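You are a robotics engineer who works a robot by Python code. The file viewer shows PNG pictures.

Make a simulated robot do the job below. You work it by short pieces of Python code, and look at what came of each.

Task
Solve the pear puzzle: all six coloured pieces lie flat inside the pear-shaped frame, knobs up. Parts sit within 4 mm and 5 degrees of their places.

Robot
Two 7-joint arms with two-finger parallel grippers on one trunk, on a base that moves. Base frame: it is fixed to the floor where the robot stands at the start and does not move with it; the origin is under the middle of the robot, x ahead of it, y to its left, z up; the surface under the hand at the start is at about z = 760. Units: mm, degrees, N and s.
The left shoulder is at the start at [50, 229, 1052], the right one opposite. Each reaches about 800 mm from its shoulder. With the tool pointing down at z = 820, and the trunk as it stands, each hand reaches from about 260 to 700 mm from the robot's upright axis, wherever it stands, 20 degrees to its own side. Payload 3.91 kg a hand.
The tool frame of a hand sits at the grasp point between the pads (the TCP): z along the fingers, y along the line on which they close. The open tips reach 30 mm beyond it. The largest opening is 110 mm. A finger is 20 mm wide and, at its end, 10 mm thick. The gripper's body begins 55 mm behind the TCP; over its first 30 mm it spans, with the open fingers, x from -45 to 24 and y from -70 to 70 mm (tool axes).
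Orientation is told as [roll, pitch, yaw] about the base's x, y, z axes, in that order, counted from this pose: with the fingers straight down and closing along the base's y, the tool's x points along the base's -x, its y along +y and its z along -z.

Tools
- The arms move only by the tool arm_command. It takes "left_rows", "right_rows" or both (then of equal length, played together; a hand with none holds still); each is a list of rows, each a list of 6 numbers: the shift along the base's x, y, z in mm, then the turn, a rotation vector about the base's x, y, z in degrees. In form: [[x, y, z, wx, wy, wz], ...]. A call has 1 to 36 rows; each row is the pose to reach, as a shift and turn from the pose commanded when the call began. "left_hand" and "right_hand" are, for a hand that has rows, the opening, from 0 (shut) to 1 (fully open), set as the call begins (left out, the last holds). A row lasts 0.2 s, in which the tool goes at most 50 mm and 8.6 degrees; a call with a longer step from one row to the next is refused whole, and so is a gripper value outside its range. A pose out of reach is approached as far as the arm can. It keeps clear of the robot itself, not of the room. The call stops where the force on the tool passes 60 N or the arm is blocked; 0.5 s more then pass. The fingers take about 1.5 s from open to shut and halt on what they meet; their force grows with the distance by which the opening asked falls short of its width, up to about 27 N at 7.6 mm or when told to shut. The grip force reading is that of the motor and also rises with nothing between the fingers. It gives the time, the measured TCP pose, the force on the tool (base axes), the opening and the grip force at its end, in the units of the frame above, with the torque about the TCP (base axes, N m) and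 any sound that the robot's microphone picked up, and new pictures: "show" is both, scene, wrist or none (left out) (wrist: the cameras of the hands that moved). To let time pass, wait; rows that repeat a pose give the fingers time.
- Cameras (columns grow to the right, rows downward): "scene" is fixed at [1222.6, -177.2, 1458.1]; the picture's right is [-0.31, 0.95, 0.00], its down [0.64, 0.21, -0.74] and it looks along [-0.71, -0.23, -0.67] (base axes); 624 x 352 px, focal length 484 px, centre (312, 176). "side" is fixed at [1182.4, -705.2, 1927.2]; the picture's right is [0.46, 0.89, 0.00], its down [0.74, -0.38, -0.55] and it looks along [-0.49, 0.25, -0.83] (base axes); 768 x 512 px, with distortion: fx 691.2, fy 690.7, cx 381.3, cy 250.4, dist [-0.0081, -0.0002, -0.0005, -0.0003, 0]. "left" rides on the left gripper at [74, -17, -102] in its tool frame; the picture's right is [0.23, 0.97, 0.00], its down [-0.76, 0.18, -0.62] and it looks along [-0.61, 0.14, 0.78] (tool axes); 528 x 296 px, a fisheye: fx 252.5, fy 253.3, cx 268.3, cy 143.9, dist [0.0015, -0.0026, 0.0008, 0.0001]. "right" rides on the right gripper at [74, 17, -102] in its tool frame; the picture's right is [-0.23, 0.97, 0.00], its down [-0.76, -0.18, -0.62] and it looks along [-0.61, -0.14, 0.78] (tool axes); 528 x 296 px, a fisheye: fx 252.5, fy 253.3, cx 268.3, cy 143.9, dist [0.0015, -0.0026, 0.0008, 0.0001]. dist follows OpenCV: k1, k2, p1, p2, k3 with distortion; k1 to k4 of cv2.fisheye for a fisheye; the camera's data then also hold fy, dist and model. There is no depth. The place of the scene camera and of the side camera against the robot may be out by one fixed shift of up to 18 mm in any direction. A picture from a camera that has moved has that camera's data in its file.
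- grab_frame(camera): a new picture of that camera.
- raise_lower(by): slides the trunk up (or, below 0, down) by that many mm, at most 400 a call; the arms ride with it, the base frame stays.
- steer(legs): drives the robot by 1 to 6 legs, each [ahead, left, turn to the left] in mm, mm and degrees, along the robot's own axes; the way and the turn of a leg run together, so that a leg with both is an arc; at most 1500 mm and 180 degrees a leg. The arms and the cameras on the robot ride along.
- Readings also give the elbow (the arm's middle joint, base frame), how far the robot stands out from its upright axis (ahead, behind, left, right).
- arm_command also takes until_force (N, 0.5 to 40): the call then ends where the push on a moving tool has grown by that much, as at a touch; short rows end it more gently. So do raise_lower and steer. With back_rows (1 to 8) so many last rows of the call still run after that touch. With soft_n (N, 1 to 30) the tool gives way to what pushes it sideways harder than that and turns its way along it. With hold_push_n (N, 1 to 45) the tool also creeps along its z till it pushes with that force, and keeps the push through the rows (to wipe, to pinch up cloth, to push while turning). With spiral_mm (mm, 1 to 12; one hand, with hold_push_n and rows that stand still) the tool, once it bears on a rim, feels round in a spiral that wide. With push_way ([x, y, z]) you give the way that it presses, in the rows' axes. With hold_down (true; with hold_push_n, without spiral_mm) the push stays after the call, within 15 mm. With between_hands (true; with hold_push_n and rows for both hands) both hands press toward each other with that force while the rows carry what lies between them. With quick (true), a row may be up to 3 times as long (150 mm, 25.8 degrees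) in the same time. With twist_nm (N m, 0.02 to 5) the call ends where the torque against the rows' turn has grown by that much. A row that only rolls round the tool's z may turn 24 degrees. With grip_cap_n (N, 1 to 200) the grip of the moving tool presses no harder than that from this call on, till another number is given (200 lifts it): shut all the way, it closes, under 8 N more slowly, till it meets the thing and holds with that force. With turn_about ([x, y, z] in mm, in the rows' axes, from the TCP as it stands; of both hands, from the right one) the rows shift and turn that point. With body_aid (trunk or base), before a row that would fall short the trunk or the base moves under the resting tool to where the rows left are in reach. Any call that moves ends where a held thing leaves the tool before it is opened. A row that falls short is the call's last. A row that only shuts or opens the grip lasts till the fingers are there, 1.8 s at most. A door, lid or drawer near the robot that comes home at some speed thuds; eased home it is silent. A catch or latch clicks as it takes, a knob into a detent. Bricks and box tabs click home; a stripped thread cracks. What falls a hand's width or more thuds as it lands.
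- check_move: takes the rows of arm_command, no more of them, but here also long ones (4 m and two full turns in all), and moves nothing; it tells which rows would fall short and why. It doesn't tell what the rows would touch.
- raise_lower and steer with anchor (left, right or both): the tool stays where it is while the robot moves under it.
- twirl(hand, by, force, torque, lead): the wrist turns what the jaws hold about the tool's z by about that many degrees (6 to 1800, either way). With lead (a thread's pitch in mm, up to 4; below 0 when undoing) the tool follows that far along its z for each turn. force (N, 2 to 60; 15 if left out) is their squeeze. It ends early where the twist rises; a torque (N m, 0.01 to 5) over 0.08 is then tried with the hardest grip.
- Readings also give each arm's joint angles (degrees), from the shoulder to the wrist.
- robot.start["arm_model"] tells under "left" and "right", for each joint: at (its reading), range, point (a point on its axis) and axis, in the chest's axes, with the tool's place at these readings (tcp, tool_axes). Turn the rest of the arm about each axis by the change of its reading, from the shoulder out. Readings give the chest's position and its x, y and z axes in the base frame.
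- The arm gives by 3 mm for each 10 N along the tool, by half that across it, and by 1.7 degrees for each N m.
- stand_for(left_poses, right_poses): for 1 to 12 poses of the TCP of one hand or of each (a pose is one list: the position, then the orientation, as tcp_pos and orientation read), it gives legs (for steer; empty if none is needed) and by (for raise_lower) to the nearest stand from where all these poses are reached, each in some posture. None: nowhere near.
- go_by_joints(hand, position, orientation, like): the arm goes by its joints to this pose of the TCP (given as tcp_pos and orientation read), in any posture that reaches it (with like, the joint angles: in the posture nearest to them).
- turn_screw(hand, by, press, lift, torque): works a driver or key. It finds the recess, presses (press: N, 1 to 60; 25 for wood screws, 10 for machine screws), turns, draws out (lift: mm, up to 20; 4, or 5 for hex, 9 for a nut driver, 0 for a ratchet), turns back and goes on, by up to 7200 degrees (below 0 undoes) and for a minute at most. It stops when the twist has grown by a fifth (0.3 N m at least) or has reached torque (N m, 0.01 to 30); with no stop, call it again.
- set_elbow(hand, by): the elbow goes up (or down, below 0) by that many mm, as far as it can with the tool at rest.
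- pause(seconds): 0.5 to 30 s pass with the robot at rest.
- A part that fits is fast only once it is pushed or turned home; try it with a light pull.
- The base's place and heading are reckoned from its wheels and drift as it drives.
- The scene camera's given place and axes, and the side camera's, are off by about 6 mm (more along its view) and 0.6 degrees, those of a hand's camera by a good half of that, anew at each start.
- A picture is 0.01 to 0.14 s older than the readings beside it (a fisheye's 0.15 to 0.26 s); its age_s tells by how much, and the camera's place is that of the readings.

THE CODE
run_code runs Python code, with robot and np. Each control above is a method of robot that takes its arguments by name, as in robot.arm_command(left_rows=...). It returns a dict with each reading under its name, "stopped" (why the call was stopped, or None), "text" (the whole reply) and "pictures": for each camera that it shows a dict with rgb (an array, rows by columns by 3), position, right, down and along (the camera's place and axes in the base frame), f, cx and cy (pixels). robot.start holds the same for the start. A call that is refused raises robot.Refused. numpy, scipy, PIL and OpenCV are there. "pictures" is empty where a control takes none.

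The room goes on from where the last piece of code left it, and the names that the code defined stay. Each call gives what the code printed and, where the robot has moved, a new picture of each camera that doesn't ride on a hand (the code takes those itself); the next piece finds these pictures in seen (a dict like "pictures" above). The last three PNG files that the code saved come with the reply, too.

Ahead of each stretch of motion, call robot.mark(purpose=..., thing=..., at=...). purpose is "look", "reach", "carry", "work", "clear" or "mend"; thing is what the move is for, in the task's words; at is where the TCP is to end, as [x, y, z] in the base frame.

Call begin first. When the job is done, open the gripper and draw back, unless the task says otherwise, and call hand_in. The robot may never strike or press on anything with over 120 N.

Request:
begin()

```text
The code runs in /workdir/runs/start0.
time: 0.0
left_tcp_pos: [415.3, -34.0, 1026.4]
left_orientation: [0.0, 0.0, 0.0]
left_force: [-0.1, -0.9, 0.8]
left_ft_torque: [0.01, 0.01, 0.02]
left_grip_width: 109.9
left_gripper_force: 0.1
left_joint angles: [95.3, 4.0, -65.5, 84.3, 93.1, -115.2, 82.2]
left_elbow: [357.1, 230.7, 1089.2]
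right_tcp_pos: [355.8, -445.0, 1018.2]
right_orientation: [0.0, 0.0, 0.0]
right_force: [-0.4, 0.0, 0.3]
right_ft_torque: [0.03, 0.01, -0.02]
right_grip_width: 110.3
right_gripper_force: 0.1
right_joint angles: [3.6, 116.4, 4.7, 104.5, 117.7, -91.1, 15.0]
right_elbow: [62.2, -504.2, 1193.1]
trunk travel left (down, up): [-272.0, 231.0]
robot x, y, heading: [2.9, -2.7, -0.3]
stands out: [460.0, 295.0, 296.0, 574.0]
chest position: [0.1, -0.6, 1050.4]
chest axes: [[1.0, 0.0, 0.0], [0.0, 1.0, 0.0], [0.0, 0.0, 1.0]]
at 0 s; pictures: scene, side
```

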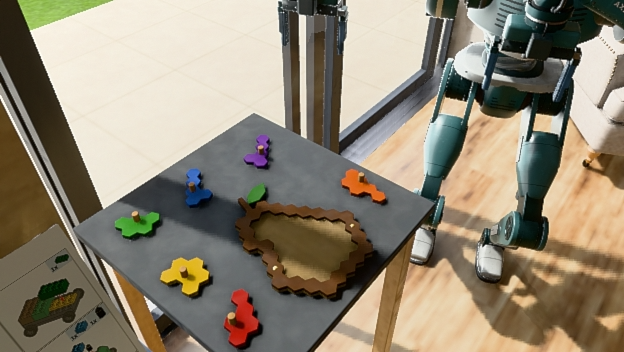

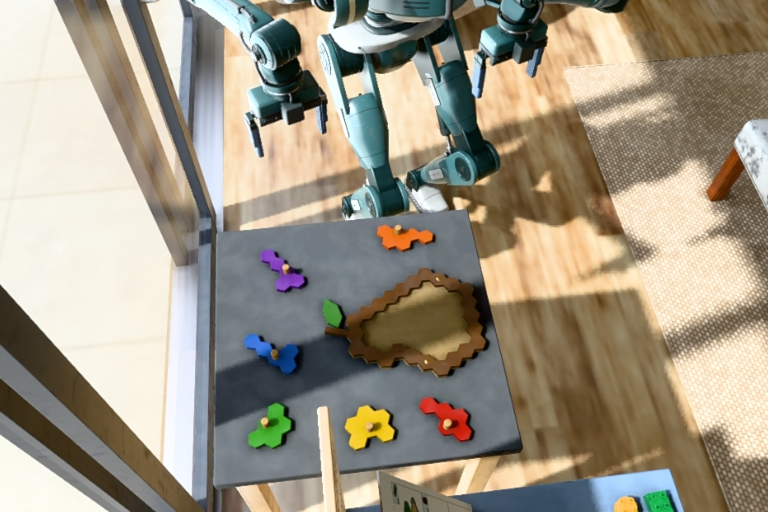

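```python
import cv2, json
from PIL import Image
S=robot.start
print(S.keys())
for k,p in S['pictures'].items():
    print(k,{a:(b if a!='rgb' else b.shape) for a,b in p.items()})
print(S['arm_model'])
sc=S['pictures']['scene']; sd=S['pictures']['side']
Image.fromarray(sd['rgb'][190:500,200:540]).resize((340*4,310*4),Image.BICUBIC).save('a.png')
Image.fromarray(sc['rgb'][100:352,60:450]).resize((390*4,252*4),Image.BICUBIC).save('b.png')
```

```text
dict_keys(['stopped', 'text', 'time', 'left_tcp_pos', 'left_orientation', 'left_force', 'left_ft_torque', 'left_grip_width', 'left_gripper_force', 'left_joint angles', 'left_elbow', 'right_tcp_pos', 'right_orientation', 'right_force', 'right_ft_torque', 'right_grip_width', 'right_gripper_force', 'right_joint angles', 'right_elbow', 'trunk travel left (down, up)', 'robot x, y, heading', 'stands out', 'chest position', 'chest axes', 'pictures', 'arm_model'])
scene {'position': array([1222.6, -177.2, 1458.1]), 'right': array([-0.3064,  0.9519,  0.    ]), 'down': array([ 0.6394,  0.2058, -0.7408]), 'along': array([-0.7052, -0.227 , -0.6717]), 'f': 483.6, 'cx': 312.0, 'cy': 176.0, 'age_s': 0.086, 'rgb': (352, 624, 3)}
right {'position': array([ 281. , -427.6, 1119.5]), 'right': array([2.283e-01, 9.736e-01, 4.000e-04]), 'down': array([ 0.7617, -0.1788,  0.6228]), 'along': array([ 0.6064, -0.1419, -0.7824]), 'f': 252.5, 'cx': 268.3, 'cy': 143.9, 'fy': 253.3, 'dist': array([ 0.0015, -0.0026,  0.0008,  0.0001]), 'model': 'fisheye', 'age_s': 0.193, 'rgb': (296, 528, 3)}
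left {'position': array([ 341. ,  -49.5, 1127.6]), 'right': array([-2.272e-01,  9.738e-01, -2.000e-04]), 'down': array([0.7614, 0.1777, 0.6234]), 'along': array([ 0.6071,  0.1416, -0.782 ]), 'f': 252.5, 'cx': 268.3, 'cy': 143.9, 'fy': 253.3, 'dist': array([ 0.0015, -0.0026,  0.0008,  0.0001]), 'model': 'fisheye', 'age_s': 0.167, 'rgb': (296, 528, 3)}
side {'position': array([1182.4, -705.2, 1927.2]), 'right': array([0.4573, 0.8893, 0.    ]), 'down': array([ 0.7408, -0.3809, -0.5532]), 'along': array([-0.492,  0.253, -0.833]), 'f': 691.2, 'cx': 381.3, 'cy': 250.4, 'fy': 690.7, 'dist': array([-0.0081, -0.0002, -0.0005, -0.0003,  0.    ]), 'model': 'radial', 'age_s': 0.098, 'rgb': (512, 768, 3)}
{'left': {'at': [95.25, 3.99, -65.53, 84.33, 93.14, -115.17, 82.17], 'range': [[-66.0, 170.0], [-23.0, 147.0], [-147.0, 147.0], [2.0, 144.0], [-164.0, 164.0], [-115.0, 115.0], [-172.0, 172.0]], 'point': [[50.0, 164.6, 0.0], [50.0, 229.0, 0.0], [142.4, 235.5, 8.5], [358.5, 232.4, 36.7], [390.0, 149.5, 78.5], [415.2, -33.4, 165.2], [415.2, -33.4, 110.2]], 'axis': [[0.0, -1.0, 0.0], [-0.0915, 0.0, 0.9958], [-0.9934, -0.0697, -0.0913], [0.112, -0.4132, -0.9037], [-0.1233, 0.8967, -0.4252], [-0.9907, -0.1362, 0.0], [0.0, -0.0001, 1.0]], 'slides': [False, False, False, False, False, False, False], 'tcp': [415.1, -33.4, -24.8], 'tool_axes': [[-1.0, 0.0, 0.0], [0.0, 1.0, 0.0001], [0.0, 0.0001, -1.0]]}, 'right': {'at': [3.58, 116.44, 4.7, 104.48, 117.66, -91.13, 15.02], 'range': [[-66.0, 170.0], [-23.0, 147.0], [-147.0, 147.0], [2.0, 144.0], [-164.0, 164.0], [-115.0, 115.0], [-172.0, 172.0]], 'point': [[50.0, -164.6, 0.0], [50.0, -229.0, 0.0], [47.4, -312.3, 41.3], [61.2, -505.9, 140.5], [158.3, -498.1, 151.7], [355.3, -445.3, 155.7], [355.3, -445.3, 100.7]], 'axis': [[0.0, -1.0, 0.0], [-0.9981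, 0.0, -0.0624], [-0.0278, -0.8954, 0.4443], [-0.1374, 0.4437, 0.8856], [0.9656, 0.2592, 0.02], [0.2592, -0.9658, 0.0], [0.0001, 0.0001, -1.0]], 'slides': [False, False, False, False, False, False, False], 'tcp': [355.3, -445.3, -34.3], 'tool_axes': [[-1.0, 0.0, -0.0001], [0.0, 1.0, 0.0001], [0.0001, 0.0001, -1.0]]}}
at 0 s; pictures: a.png, b.png
```

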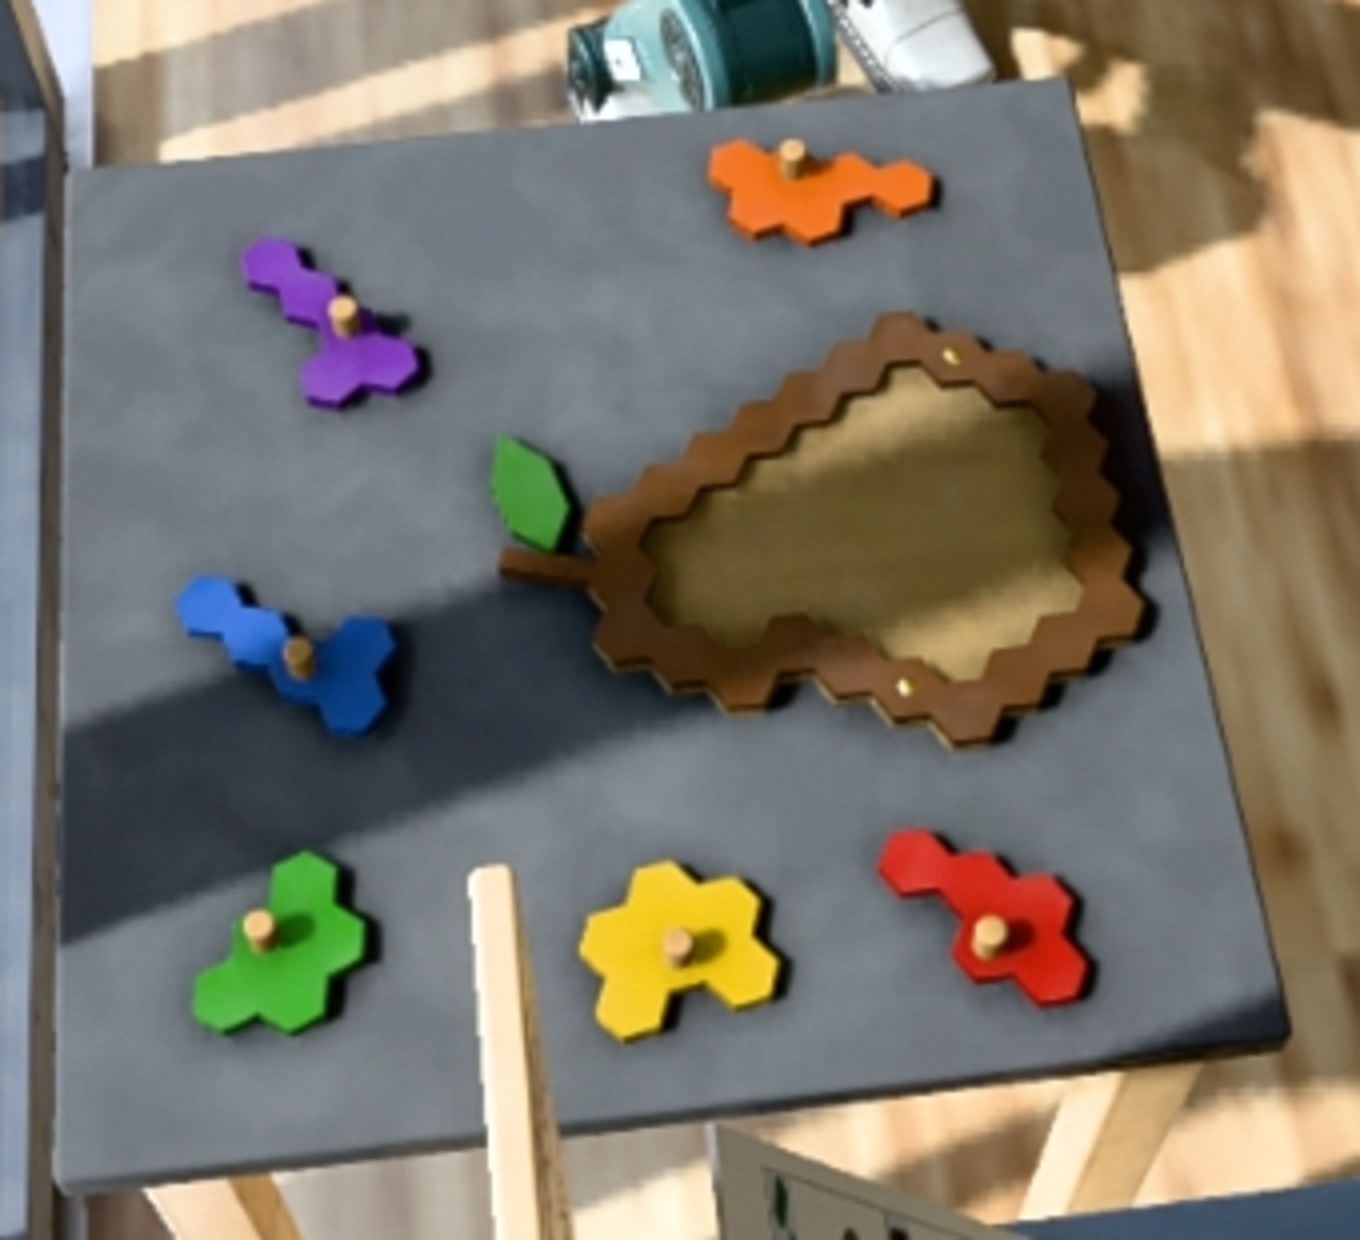

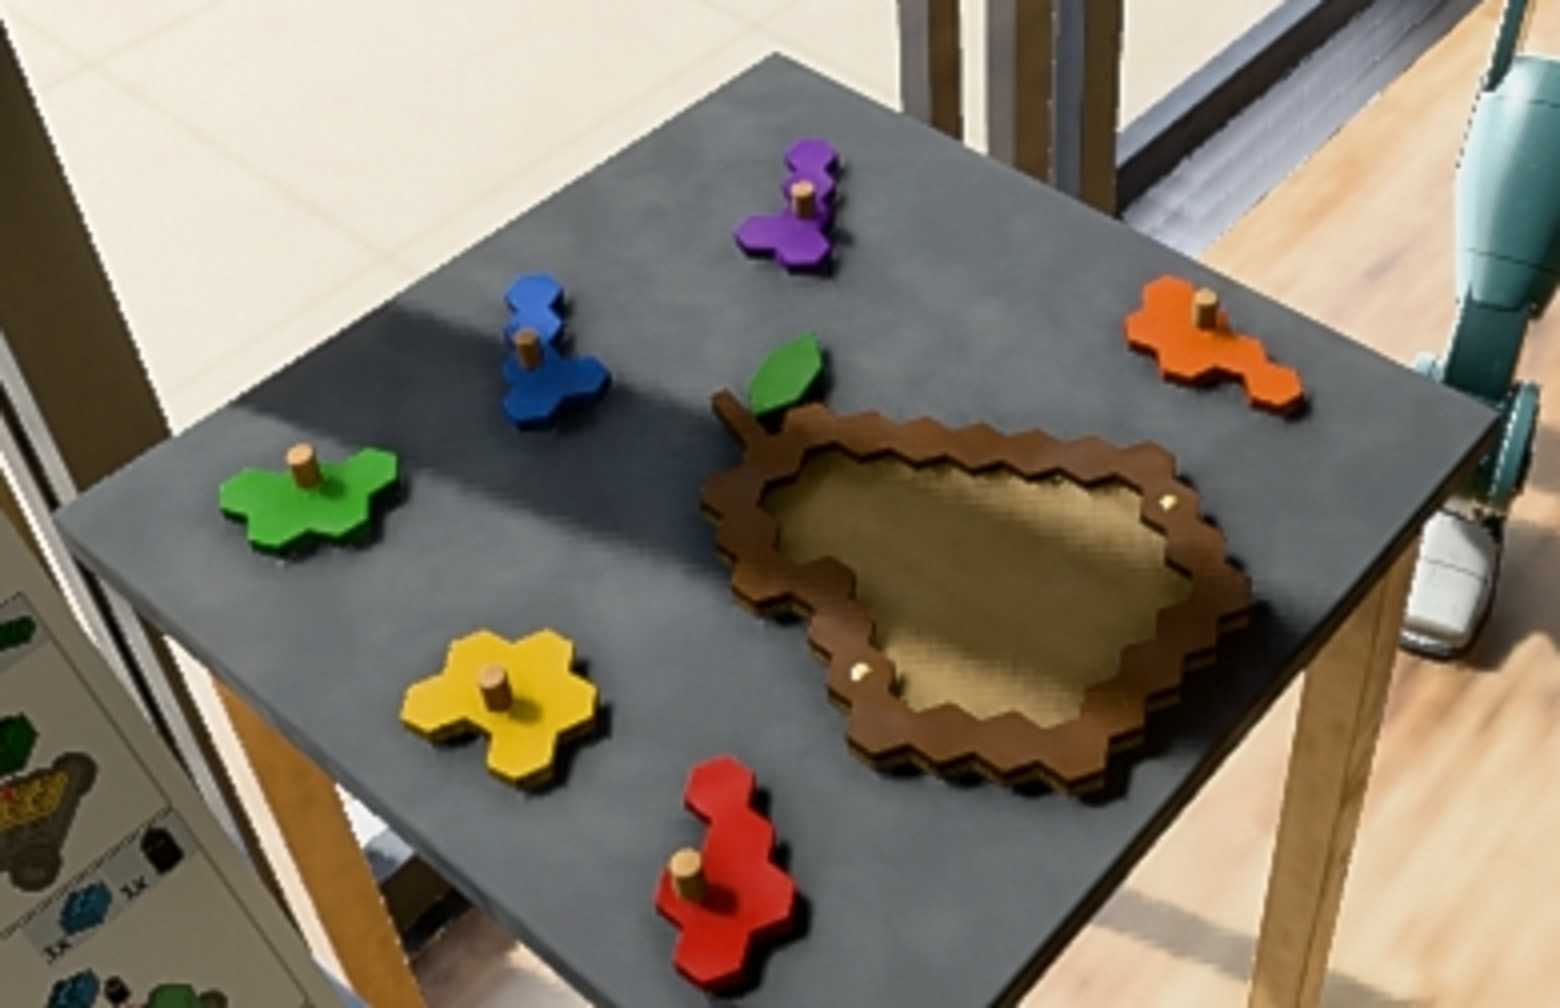

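```python
def proj(p,P):
    P=np.asarray(P,float); sh=P.shape[:-1]; P=P.reshape(-1,3)
    d=P-np.asarray(p['position'])
    x=d@np.asarray(p['right']); y=d@np.asarray(p['down']); z=d@np.asarray(p['along'])
    m=p.get('model'); fx=p['f']; fy=p.get('fy',fx)
    if m=='fisheye':
        r=np.hypot(x,y)+1e-12; th=np.arctan2(r,z); k=p['dist']
        td=th*(1+k[0]*th**2+k[1]*th**4+k[2]*th**6+k[3]*th**8)
        a=x/r*td; b=y/r*td
    else:
        a=x/z; b=y/z
        if m=='radial':
            k1,k2,p1,p2,k3=p['dist']; r2=a*a+b*b; g=1+k1*r2+k2*r2**2+k3*r2**3
            a,b=a*g+2*p1*a*b+p2*(r2+2*a*a), b*g+p1*(r2+2*b*b)+2*p2*a*b
    return np.stack([fx*a+p['cx'],fy*b+p['cy']],-1).reshape(*sh,2)
def ray(p,uv):
    uv=np.asarray(uv,float).reshape(-1,2); fx=p['f']; fy=p.get('fy',fx)
    a=(uv[:,0]-p['cx'])/fx; b=(uv[:,1]-p['cy'])/fy; m=p.get('model')
    if m=='fisheye':
        td=np.hypot(a,b)+1e-12; th=td.copy(); k=p['dist']
        for _ in range(10): th=td/(1+k[0]*th**2+k[1]*th**4+k[2]*th**6+k[3]*th**8)
        v=np.stack([a/td*np.sin(th),b/td*np.sin(th),np.cos(th)],-1)
    else:
        if m=='radial':
            K=np.array([[fx,0,p['cx']],[0,fy,p['cy']],[0,0,1]])
            q=cv2.undistortPoints(uv.reshape(-1,1,2),K,np.asarray(p['dist'],float)).reshape(-1,2); a,b=q[:,0],q[:,1]
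        v=np.stack([a,b,np.ones_like(a)],-1)
    w=v@np.array([p['right'],p['down'],p['along']])
    return w/np.linalg.norm(w,axis=1,keepdims=True)
def back(p,uv,z):
    w=ray(p,uv); o=np.asarray(p['position']); return o+w*((z-o[2])/w[:,2])[:,None]
def tri(obs):
    A=np.zeros((3,3));b=np.zeros(3)
    for p,uv in obs:
        w=ray(p,uv)[0];M=np.eye(3)-np.outer(w,w);A+=M;b+=M@p['position']
    X=np.linalg.solve(A,b)
    return X,[np.round(proj(p,X)-uv,1) for p,uv in obs]
def ortho(p,z,x0,x1,y0,y1,s=2,grid=50):
    # picture right = +x, up = +y
    xs=x0+(np.arange(int((x1-x0)*s))+.5)/s; ys=y1-(np.arange(int((y1-y0)*s))+.5)/s
    X,Y=np.meshgrid(xs,ys); uv=proj(p,np.stack([X,Y,np.full_like(X,z)],-1)).astype(np.float32)
    im=cv2.remap(p['rgb'],uv[...,0],uv[...,1],cv2.INTER_CUBIC)
    if grid:
        for gx in range(int(np.ceil(x0/grid))*grid,int(x1),grid):
            c=int((gx-x0)*s); cv2.line(im,(c,0),(c,8),(255,255,255),1); cv2.putText(im,str(gx),(c+2,20),0,.4,(0,255,255),1)
            for gy in range(int(np.ceil(y0/grid))*grid,int(y1),grid):
                cv2.drawMarker(im,(c,int((y1-gy)*s)),(255,255,255),0,5,1)
        for gy in range(int(np.ceil(y0/grid))*grid,int(y1),grid):
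            r=int((y1-gy)*s); cv2.putText(im,str(gy),(2,r),0,.4,(0,255,255),1)
    return im
def save(n,im): Image.fromarray(im).save(n)
save('a.png',ortho(sd,770,250,950,-700,0,1.8)); save('b.png',ortho(sc,770,250,950,-700,0,1.8))
save('c.png',cv2.resize(np.vstack([S['pictures']['left']['rgb'],S['pictures']['right']['rgb']]),None,fx=2.4,fy=2.4,interpolation=cv2.INTER_CUBIC))
ks={'orange':((792,150),(1206,297)),'purple':((343,307),(804,189)),'blue':((298,650),(526,337)),'green':((259,922),(301,454)),'yellow':((678,939),(494,676)),'red':((990,929),(686,861)),'pin1':((951,355),(1168,501)),'pin2':((905,687),(860,671)),'c1':((1068,77),(1497,410)),'c2':((68,170),(776,53)),'c3':((57,1180),(56,519))}
for k,(a,b) in ks.items():
    a=(np.array(a)+.5)/4-.5+[200,190]; b=(np.array(b)+.5)/4-.5+[60,100]
    print(k,*tri([(sd,a),(sc,b)]))
```

```text
orange [ 478.48798801 -306.98458192  789.15117555] [array([-0.4,  1.7]), array([ 1.2, -1.2])]
purple [ 456.38035472 -542.84812422  784.12661495] [array([-0.1,  0.7]), array([ 0.5, -0.5])]
blue [ 615.26936971 -631.32776086  785.51580507] [array([ 0. , -0.4]), array([-0.2,  0.2])]
green [ 723.87906697 -693.87209858  786.11609347] [array([-0. , -1.6]), array([-1.,  1.])]
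yellow [ 814.32989893 -539.22402766  791.37038938] [array([-0.1, -1.4]), array([-0.9,  1. ])]
red [ 873.37112649 -421.64123569  798.21382619] [array([-0.1, -1. ]), array([-0.7,  0.8])]
pin1 [ 615.89218678 -292.25078063  781.30535349] [array([-0.2,  1.4]), array([ 1. , -1.1])]
pin2 [ 755.39708309 -395.42868524  781.42093535] [array([ 0. , -0.2]), array([-0.1,  0.1])]
c1 [ 491.71543255 -150.87818987  768.53117536] [array([-0.6,  2.4]), array([ 1.9, -1.8])]
c2 [ 290.10073405 -632.72267082  747.19315642] [array([-0.2,  1.1]), array([ 0.6, -0.7])]
c3 [ 773.21955356 -810.013512    750.56003594] [array([-0.1, -2.8]), array([-1.8,  1.7])]
at 0 s; pictures: a.png, b.png, c.png
```

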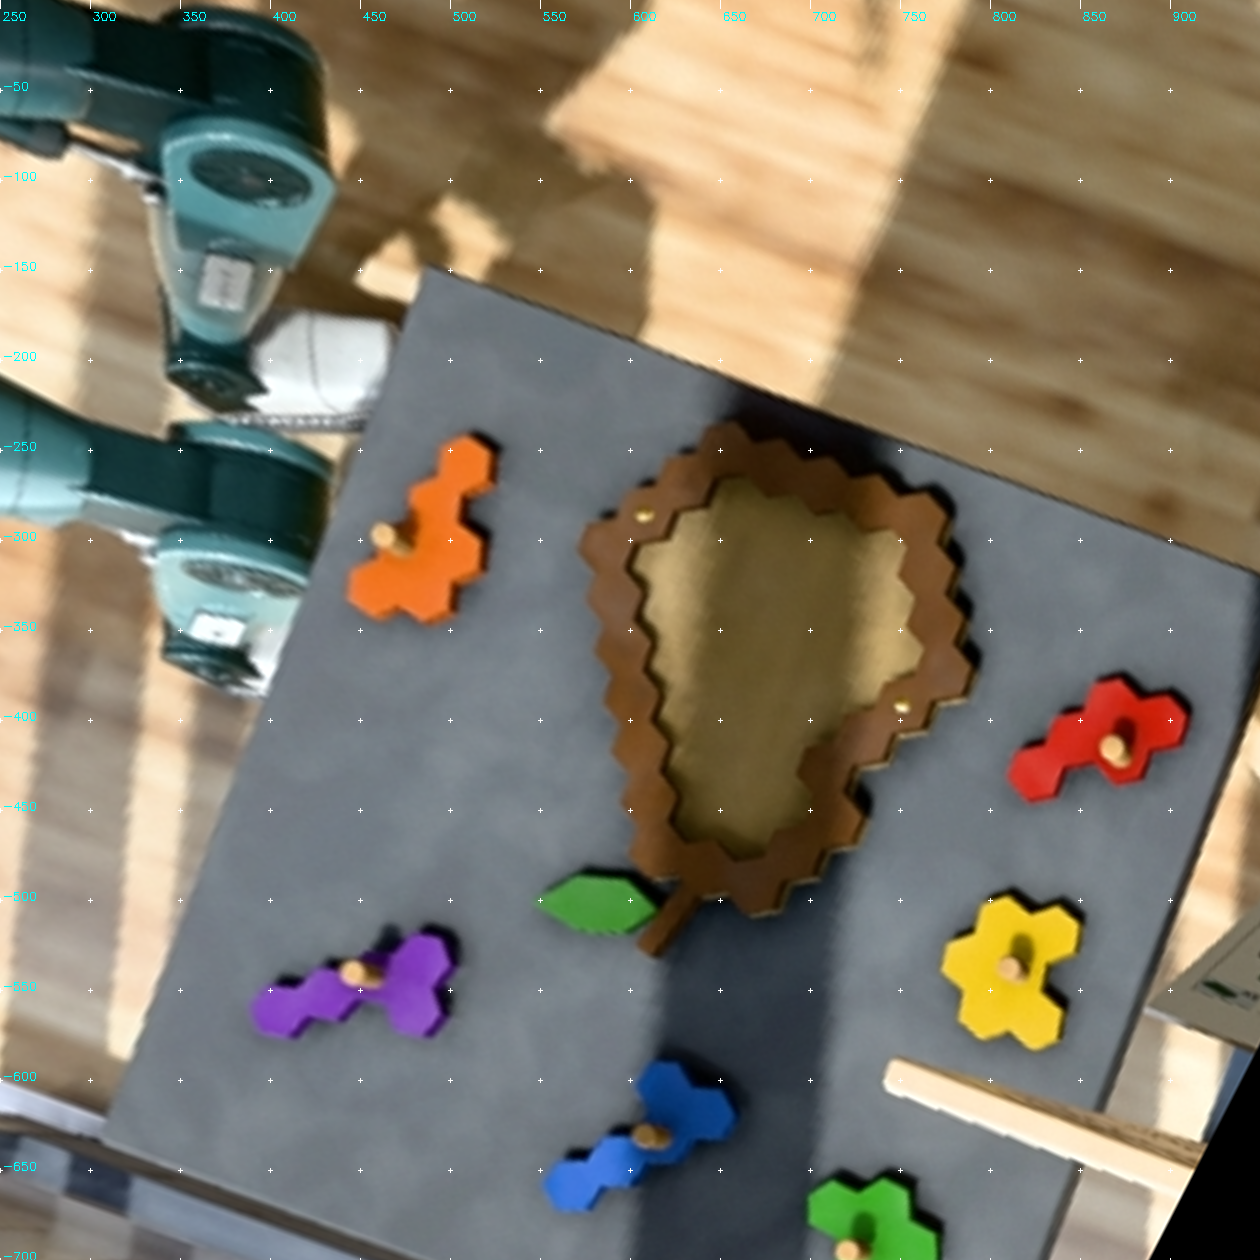

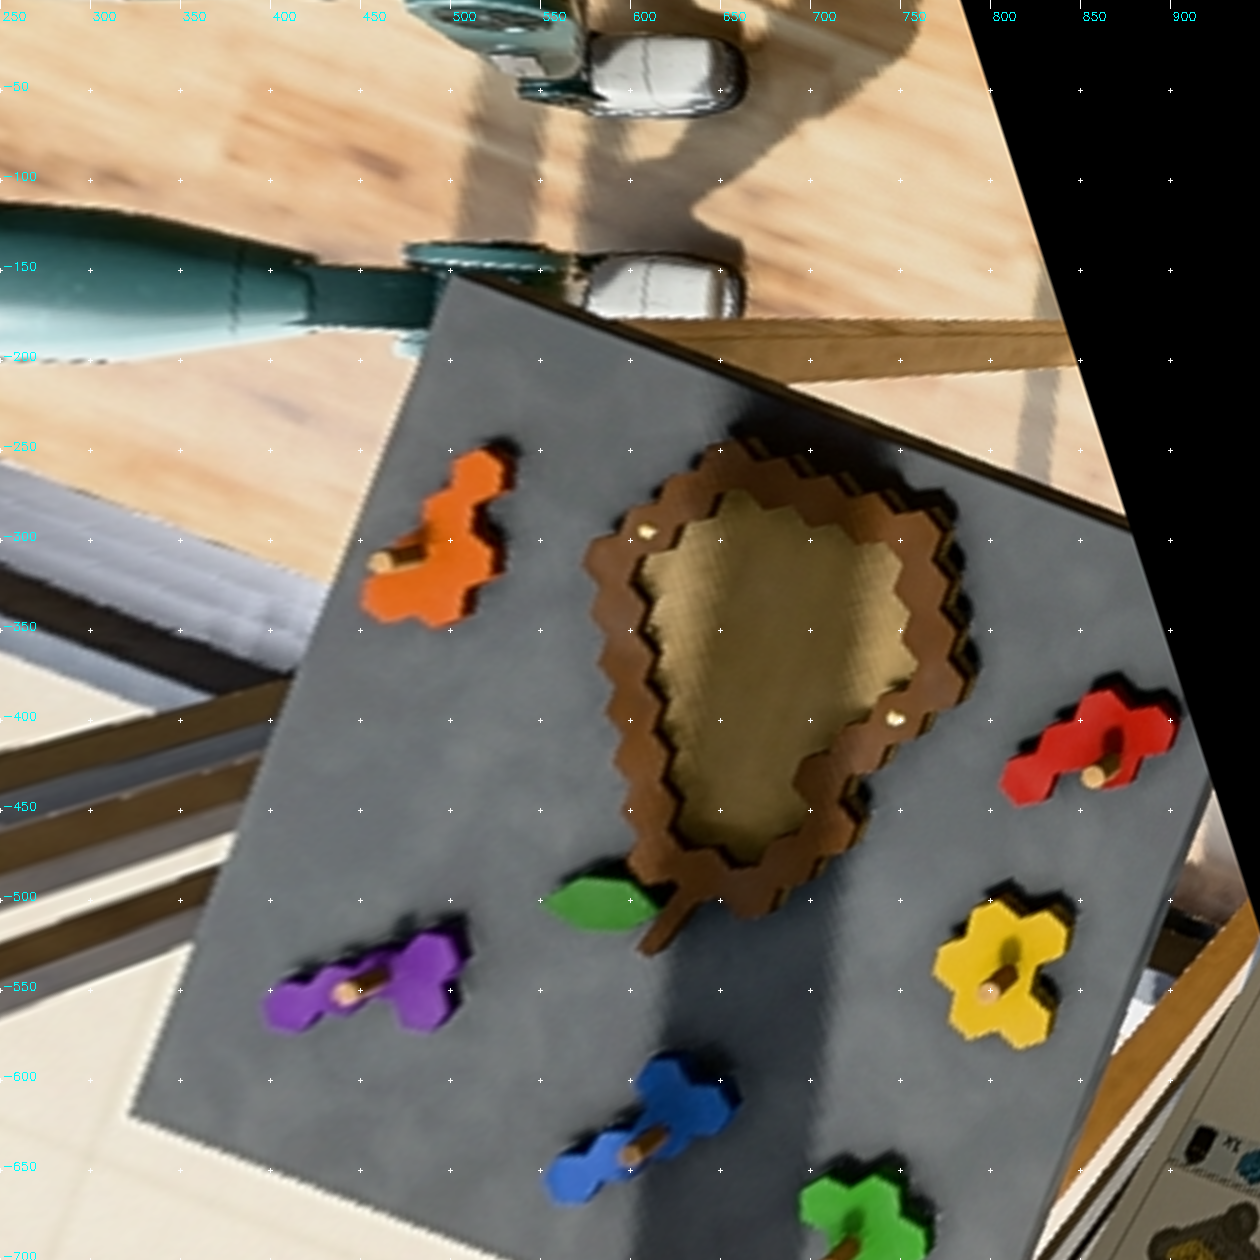

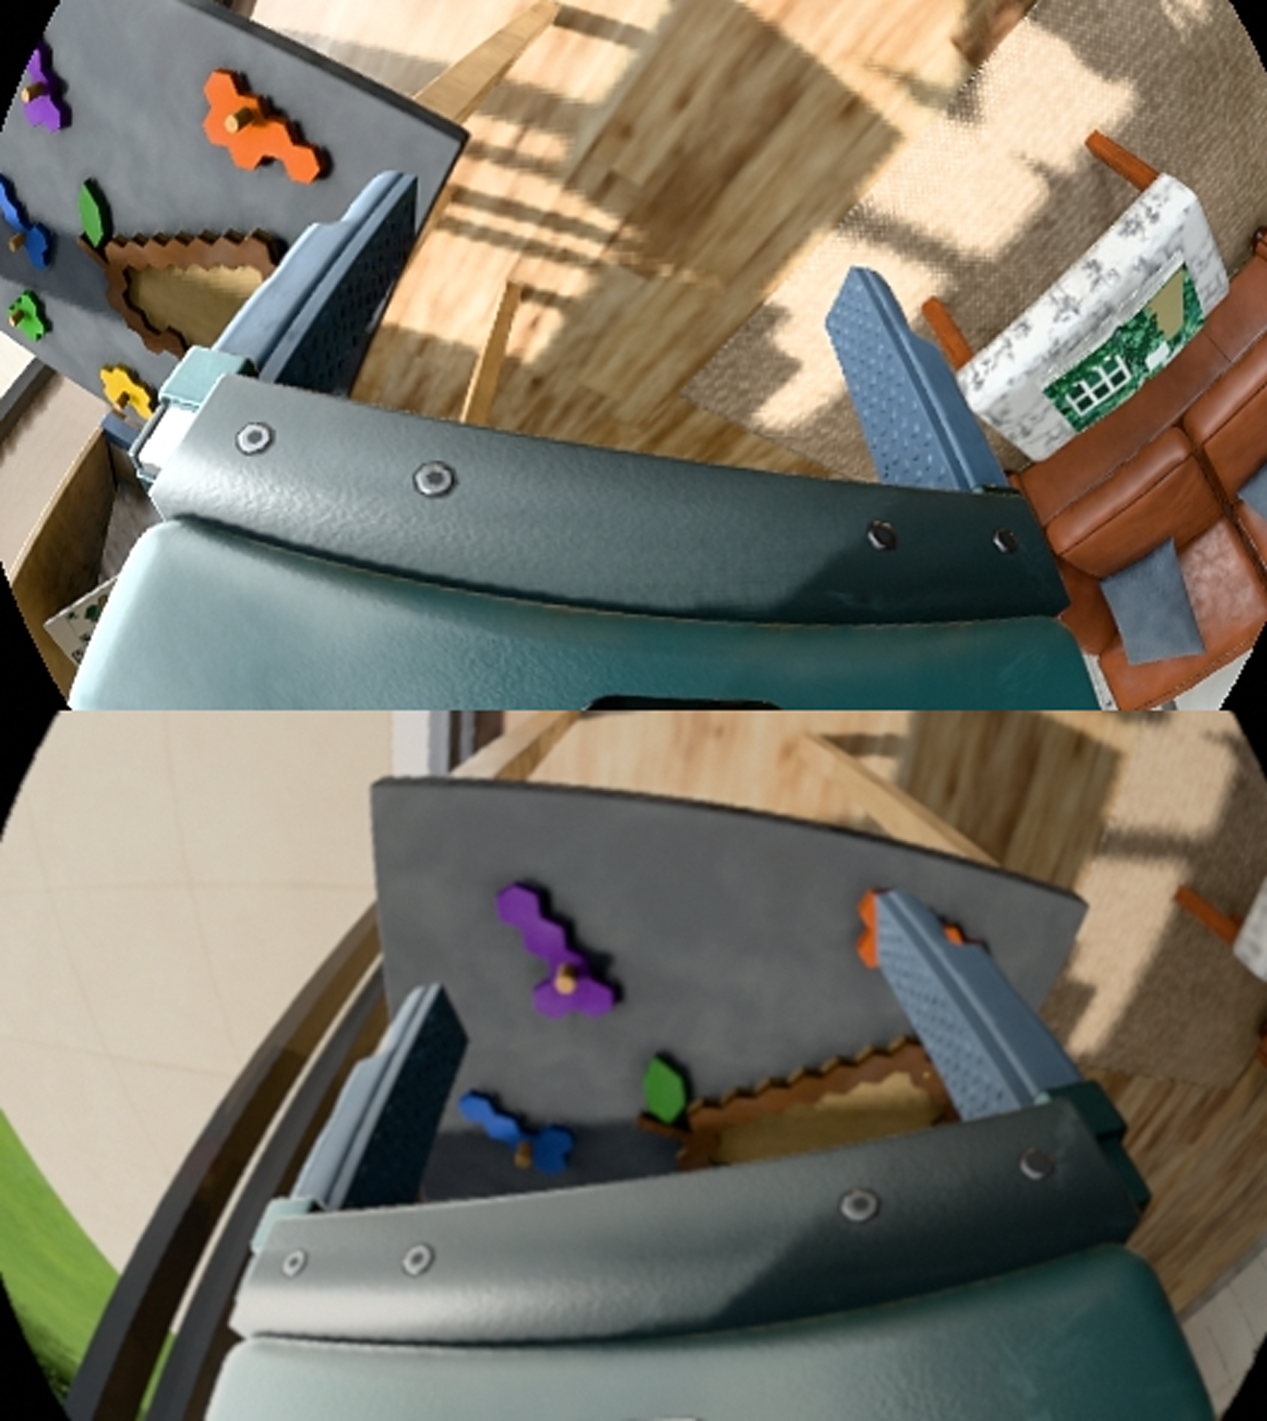

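```python
def grab(cam,n=4):
    ps=[]
    for i in range(n):
        r=robot.grab_frame(camera=cam)
        ps.append(r['pictures'][cam])
    p=dict(ps[-1]); p['rgb']=np.clip(np.mean([q['rgb'].astype(float) for q in ps],0)+.5,0,255).astype(np.uint8)
    p['cam']=cam; p['read']={k:v for k,v in r.items() if k not in('pictures',)}
    return p
sd0=grab('side'); sc0=grab('scene'); L0=grab('left'); R0=grab('right')
print(sd0['read'])
save('a.png',ortho(sd0,774,540,820,-550,-220,4))
cent={'orange':(485,-297),'purple':(450,-548),'blue':(605,-632),'green':(735,-700),'yellow':(815,-540),'red':(860,-412)}
ims=[ortho(sd0,768,c[0]-70,c[0]+70,c[1]-70,c[1]+70,3.5) for c in cent.values()]
save('b.png',np.vstack([np.hstack(ims[:3]),np.hstack(ims[3:])]))
save('c.png',cv2.resize(sd0['rgb'],None,fx=2,fy=2,interpolation=cv2.INTER_CUBIC))
```

```text
{'stopped': None, 'text': 'taken', 'taken': ''}
at 0 s; pictures: a.png, b.png, c.png
```

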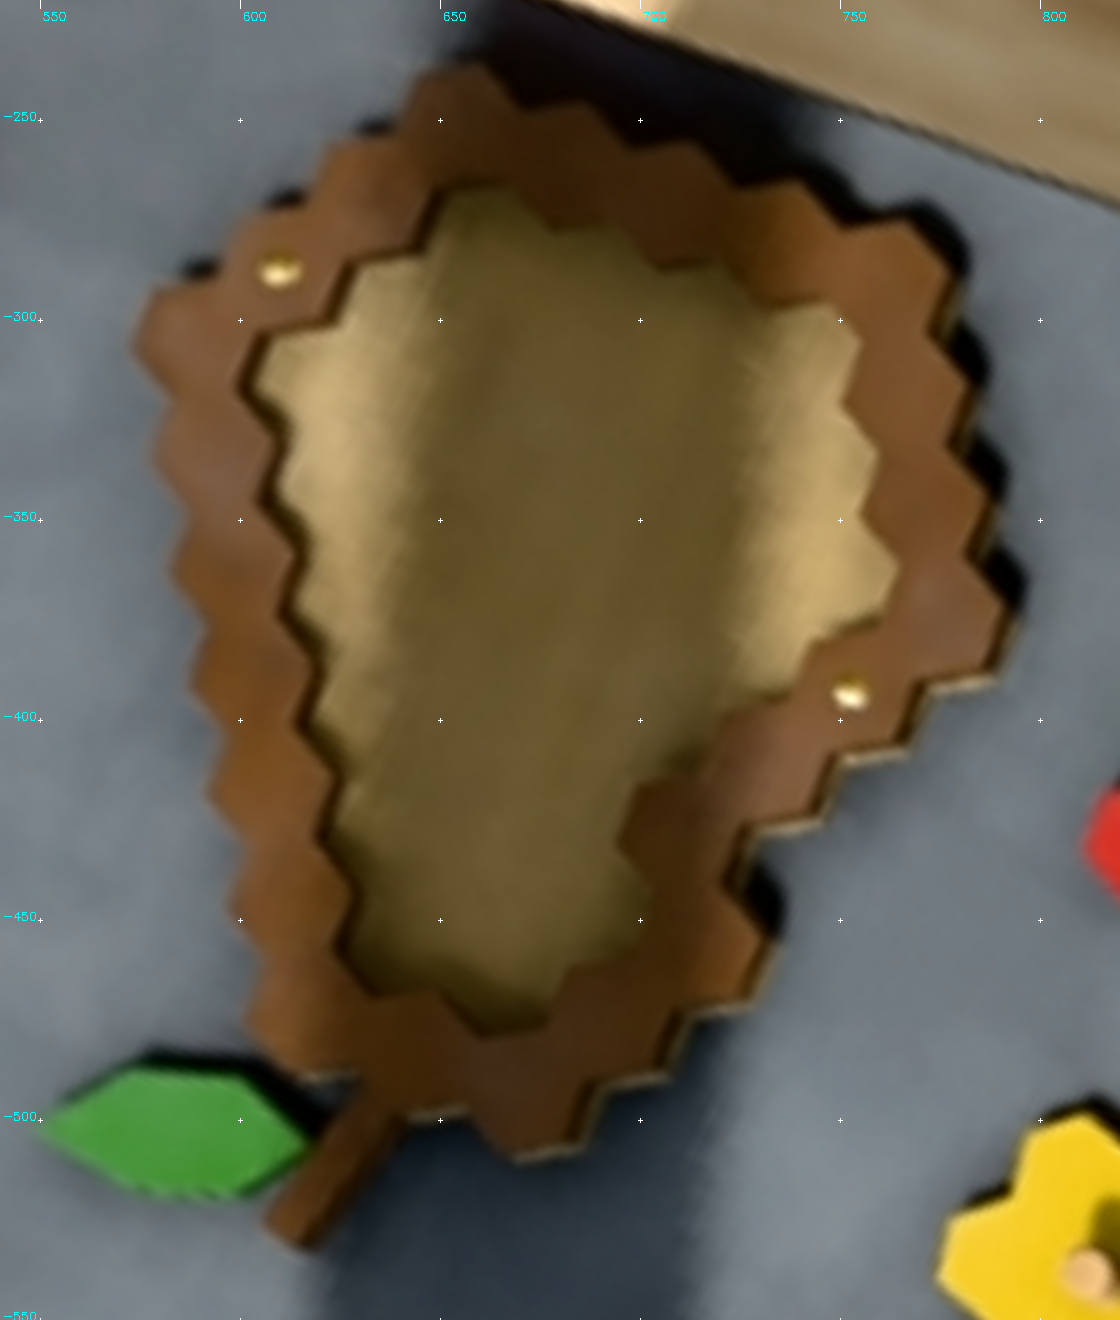

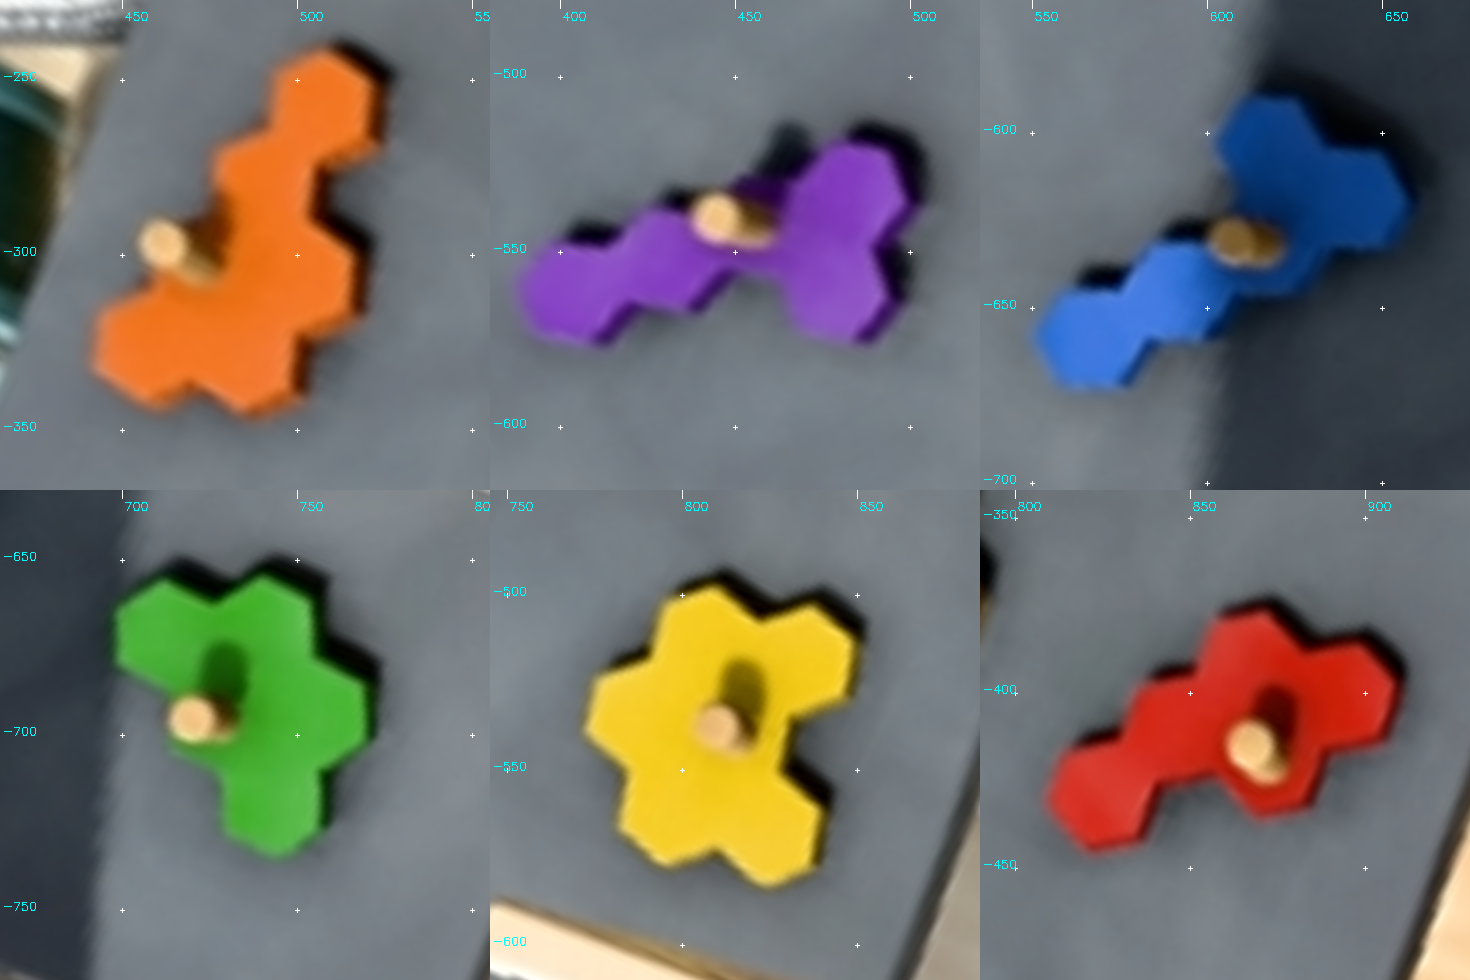

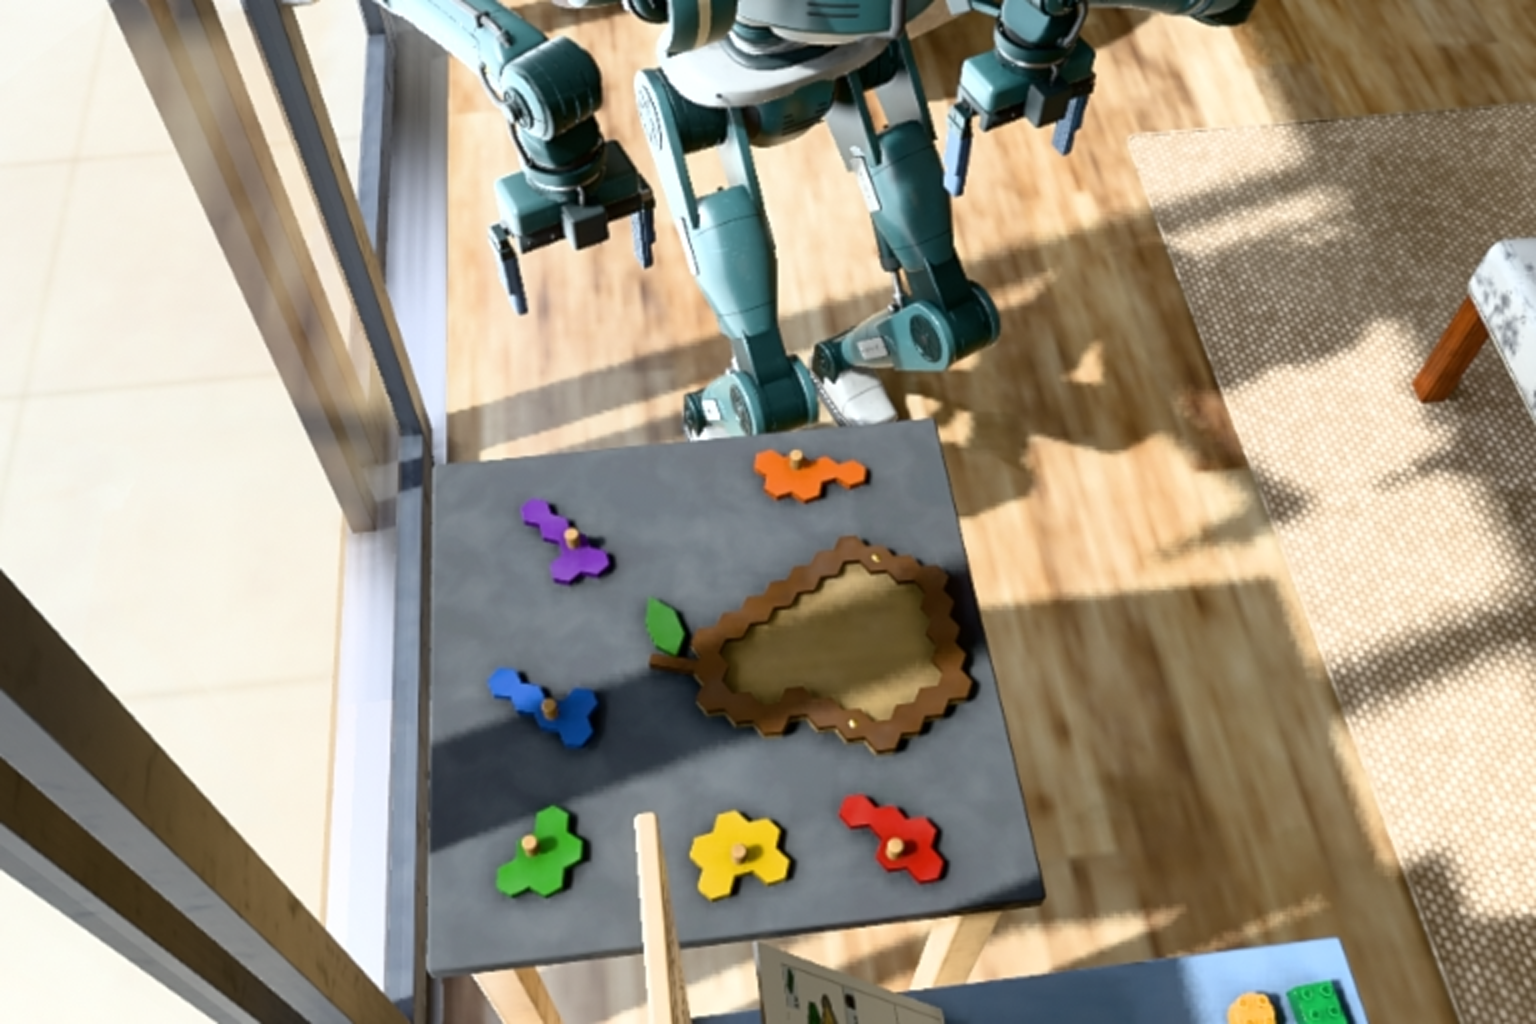

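```python
inner=[(1,r) for r in range(-6,0)]+[(2,r) for r in range(-7,0)]+[(3,r) for r in range(-7,0)]+[(4,r) for r in range(-6,-1)]+[(5,r) for r in range(-6,-2)]+[(6,r) for r in range(-6,-3)]
NB=[(1,0),(0,1),(-1,1),(-1,0),(0,-1),(1,-1)]
rim=sorted({(q+a,r+b) for q,r in inner for a,b in NB}-set(inner))
cells={'orange':[(0,0),(1,0),(2,0),(-1,0),(1,-1),(0,-1)],'purple':[(0,0),(-1,0),(-2,0),(1,0),(1,-1)],'blue':[(0,0),(-1,0),(-2,0),(1,0),(0,1)],
'green':[(0,0),(1,0),(0,1),(-1,1),(1,-1)],'yellow':[(0,0),(1,0),(0,1),(-1,1),(-1,0),(0,-1)],'red':[(0,0),(1,0),(0,1),(-1,1),(-2,1)]}
pose0={'orange':(473,-303,52),'purple':(455,-544,19),'blue':(615,-632,29),'green':(727,-696,2),'yellow':(815,-540,49),'red':(872,-420,42),'frame':(589,-305,39.5)}
def rot(c,k):
    q,r=c
    for _ in range(k%6): q,r=-r,q+r
    return q,r
sols=[]
def solve(free,left,cur):
    if not left: sols.append(dict(cur)); return
    t=min(free)
    for n in left:
        for k in range(6):
            cs=[rot(c,k) for c in cells[n]]
            m=min(cs); o=(t[0]-m[0],t[1]-m[1])
            ss={(a+o[0],b+o[1]) for a,b in cs}
            if ss<=free: solve(free-ss,[x for x in left if x!=n],cur+[(n,(o,k))])
solve(set(inner),list(cells),[])
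print(len(sols))
for s in sols: print(s,{n:(39.5+60*k-pose0[n][2]+180)%360-180 for n,(o,k) in s.items()})
def cxy(c,a): c=np.asarray(c,float); return np.stack([c[...,0]+c[...,1]/2,c[...,1]*np.sqrt(3)/2],-1)*a
def R2(t): t=np.radians(t); return np.array([[np.cos(t),-np.sin(t)],[np.sin(t),np.cos(t)]])
def outline(cs,a,inset=0):
    cs=set(cs); E={}
    for c in cs:
        for i,d in enumerate(NB):
            if (c[0]+d[0],c[1]+d[1]) not in cs:
                p=cxy(c,1)+R2(60*i-30)[:,0]/np.sqrt(3); q=cxy(c,1)+R2(60*i+30)[:,0]/np.sqrt(3)
                E[tuple(np.round(p,3)+0)]=(p,q,R2(60*i)[:,0])
    k=min(E); L=[]
    for _ in range(len(E)):
        L.append(E[k]); k=tuple(np.round(E[k][1],3)+0)
    return np.array([L[i][0]*a-inset*(L[i][2]+L[i-1][2])/(1+L[i][2]@L[i-1][2]) for i in range(len(L))])
COL={'orange':(255,130,30),'purple':(150,60,200),'blue':(50,110,240),'green':(60,190,50),'yellow':(250,210,30),'red':(220,30,30)}
ims=[]
for s in sols[:4]:
    im=ortho(sd0,774,540,820,-550,-220,2.5)
    for n,(o,k) in s.items():
        V=(outline(cells[n],28.5,1)@R2(60*k).T+cxy(o,28.5))@R2(39.5).T+pose0['frame'][:2]
        cv2.fillPoly(im,[np.int32(np.c_[(V[:,0]-540)*2.5,(-220-V[:,1])*2.5])],COL[n])
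        K=cxy(o,28.5)@R2(39.5).T+pose0['frame'][:2]; cv2.circle(im,(int((K[0]-540)*2.5),int((-220-K[1])*2.5)),16,(230,190,130),-1)
    ims.append(im)
save('a.png',np.hstack(ims))
```

```text
1
{'green': ((2, -6), 4), 'blue': ((1, -4), 4), 'purple': ((2, -2), 2), 'red': ((3, -4), 2), 'orange': ((4, -2), 5), 'yellow': ((5, -5), 3)} {'green': -82.5, 'blue': -109.5, 'purple': 140.5, 'red': 117.5, 'orange': -72.5, 'yellow': 170.5}
at 0 s; pictures: a.png
```

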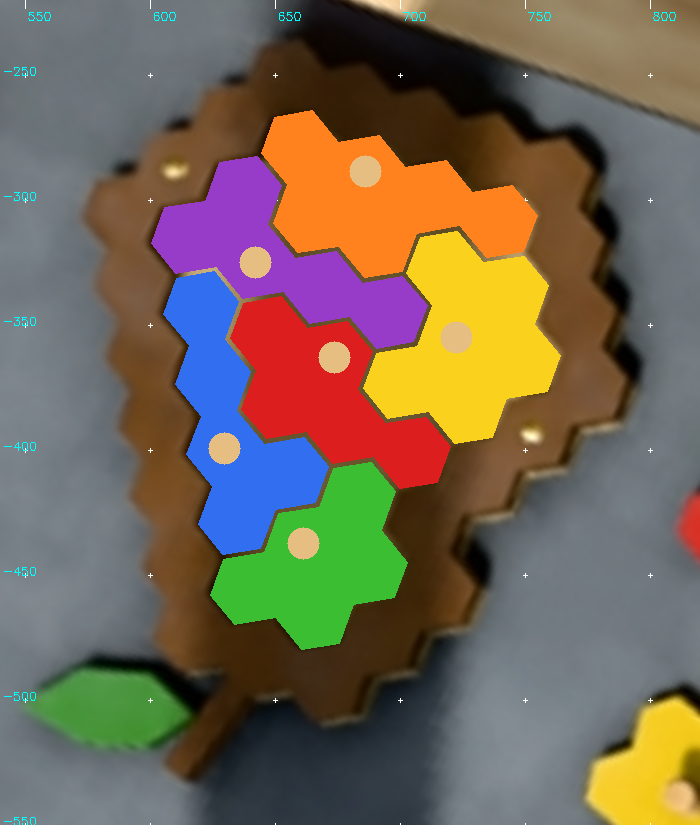

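```python
sol=sols[0]
TA=-20.4
def tf(P): P=np.atleast_2d(P); return np.round(np.c_[P[:,:2]@R2(TA),P[:,2:]],0)
print('table',tf(back(sd0,[(467,209.5),(217,232),(214,486),(522,449)],760)))
print('sill',tf(back(sd0,[(223.5,50),(223.5,215)],0)))
print('frame bottom',tf(back(sd0,[(196,60),(197,280),(194,480),(208,480)],30)))
# board top corner
n=np.cross(*ray(sc0,[(0,95),(63,222)])); w=ray(sd0,(322,407))[0]
t=n@(sc0['position']-sd0['position'])/(n@w); print('board',sd0['position']+t*w,tf(sd0['position']+t*w),n/np.linalg.norm(n))
print('scene floor',tf(back(sc0,[(345,160),(435,97),(340,150),(435,80)],0)))
save('a.png',cv2.resize(sc0['rgb'],None,fx=2.5,fy=2.5,interpolation=cv2.INTER_CUBIC))
tg={n:cxy(o,28.5)@R2(39.5).T+pose0['frame'][:2] for n,(o,k) in sol.items()}
for n in cells: print(n,tf([*pose0[n][:2],0]),tf([*tg[n],0]))
print(robot.stand_for(right_poses=[[*pose0[n][:2],802,0,0,0] for n in cells]+[[*map(float,tg[n]),805,0,0,0] for n in cells])['text'])
print(robot.stand_for(left_poses=[[*pose0[n][:2],802,0,0,0] for n in cells]+[[*map(float,tg[n]),805,0,0,0] for n in cells])['text'])
```

```text
table [[ 503.   35.  760.]
 [ 499. -488.  760.]
 [1017. -487.  760.]
 [1017.   33.  760.]]
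sill [[-986. -629.    0.]
 [-128. -623.    0.]]
frame bottom [[-902. -732.   30.]
 [ 146. -699.   30.]
 [ 783. -690.   30.]
 [ 788. -653.   30.]]
board [ 900.94385695 -635.26025771 1184.32573373] [[1066. -281. 1184.]] [ 0.81608446 -0.5778766   0.00804942]
scene floor [[ -238.  -683.     0.]
 [ -978.  -605.     0.]
 [ -283.  -745.     0.]
 [-1138.  -689.     0.]]
orange [[ 549. -119.    0.]] [[744. -31.   0.]]
purple [[ 616. -351.    0.]] [[715. -81.   0.]]
blue [[ 797. -378.    0.]] [[ 729. -155.    0.]]
green [[ 924. -399.    0.]] [[ 772. -179.    0.]]
yellow [[ 952. -222.    0.]] [[801. -81.   0.]]
red [[964. -90.   0.]] [[ 758. -105.    0.]]
legs: [[825.0, 0.0, 0.0]]
by: -200.0
legs: [[150.0, -300.0, 0.0], [0.0, 0.0, -90.0]]
by: 200.0
at 0 s; pictures: scene, side, a.png
```

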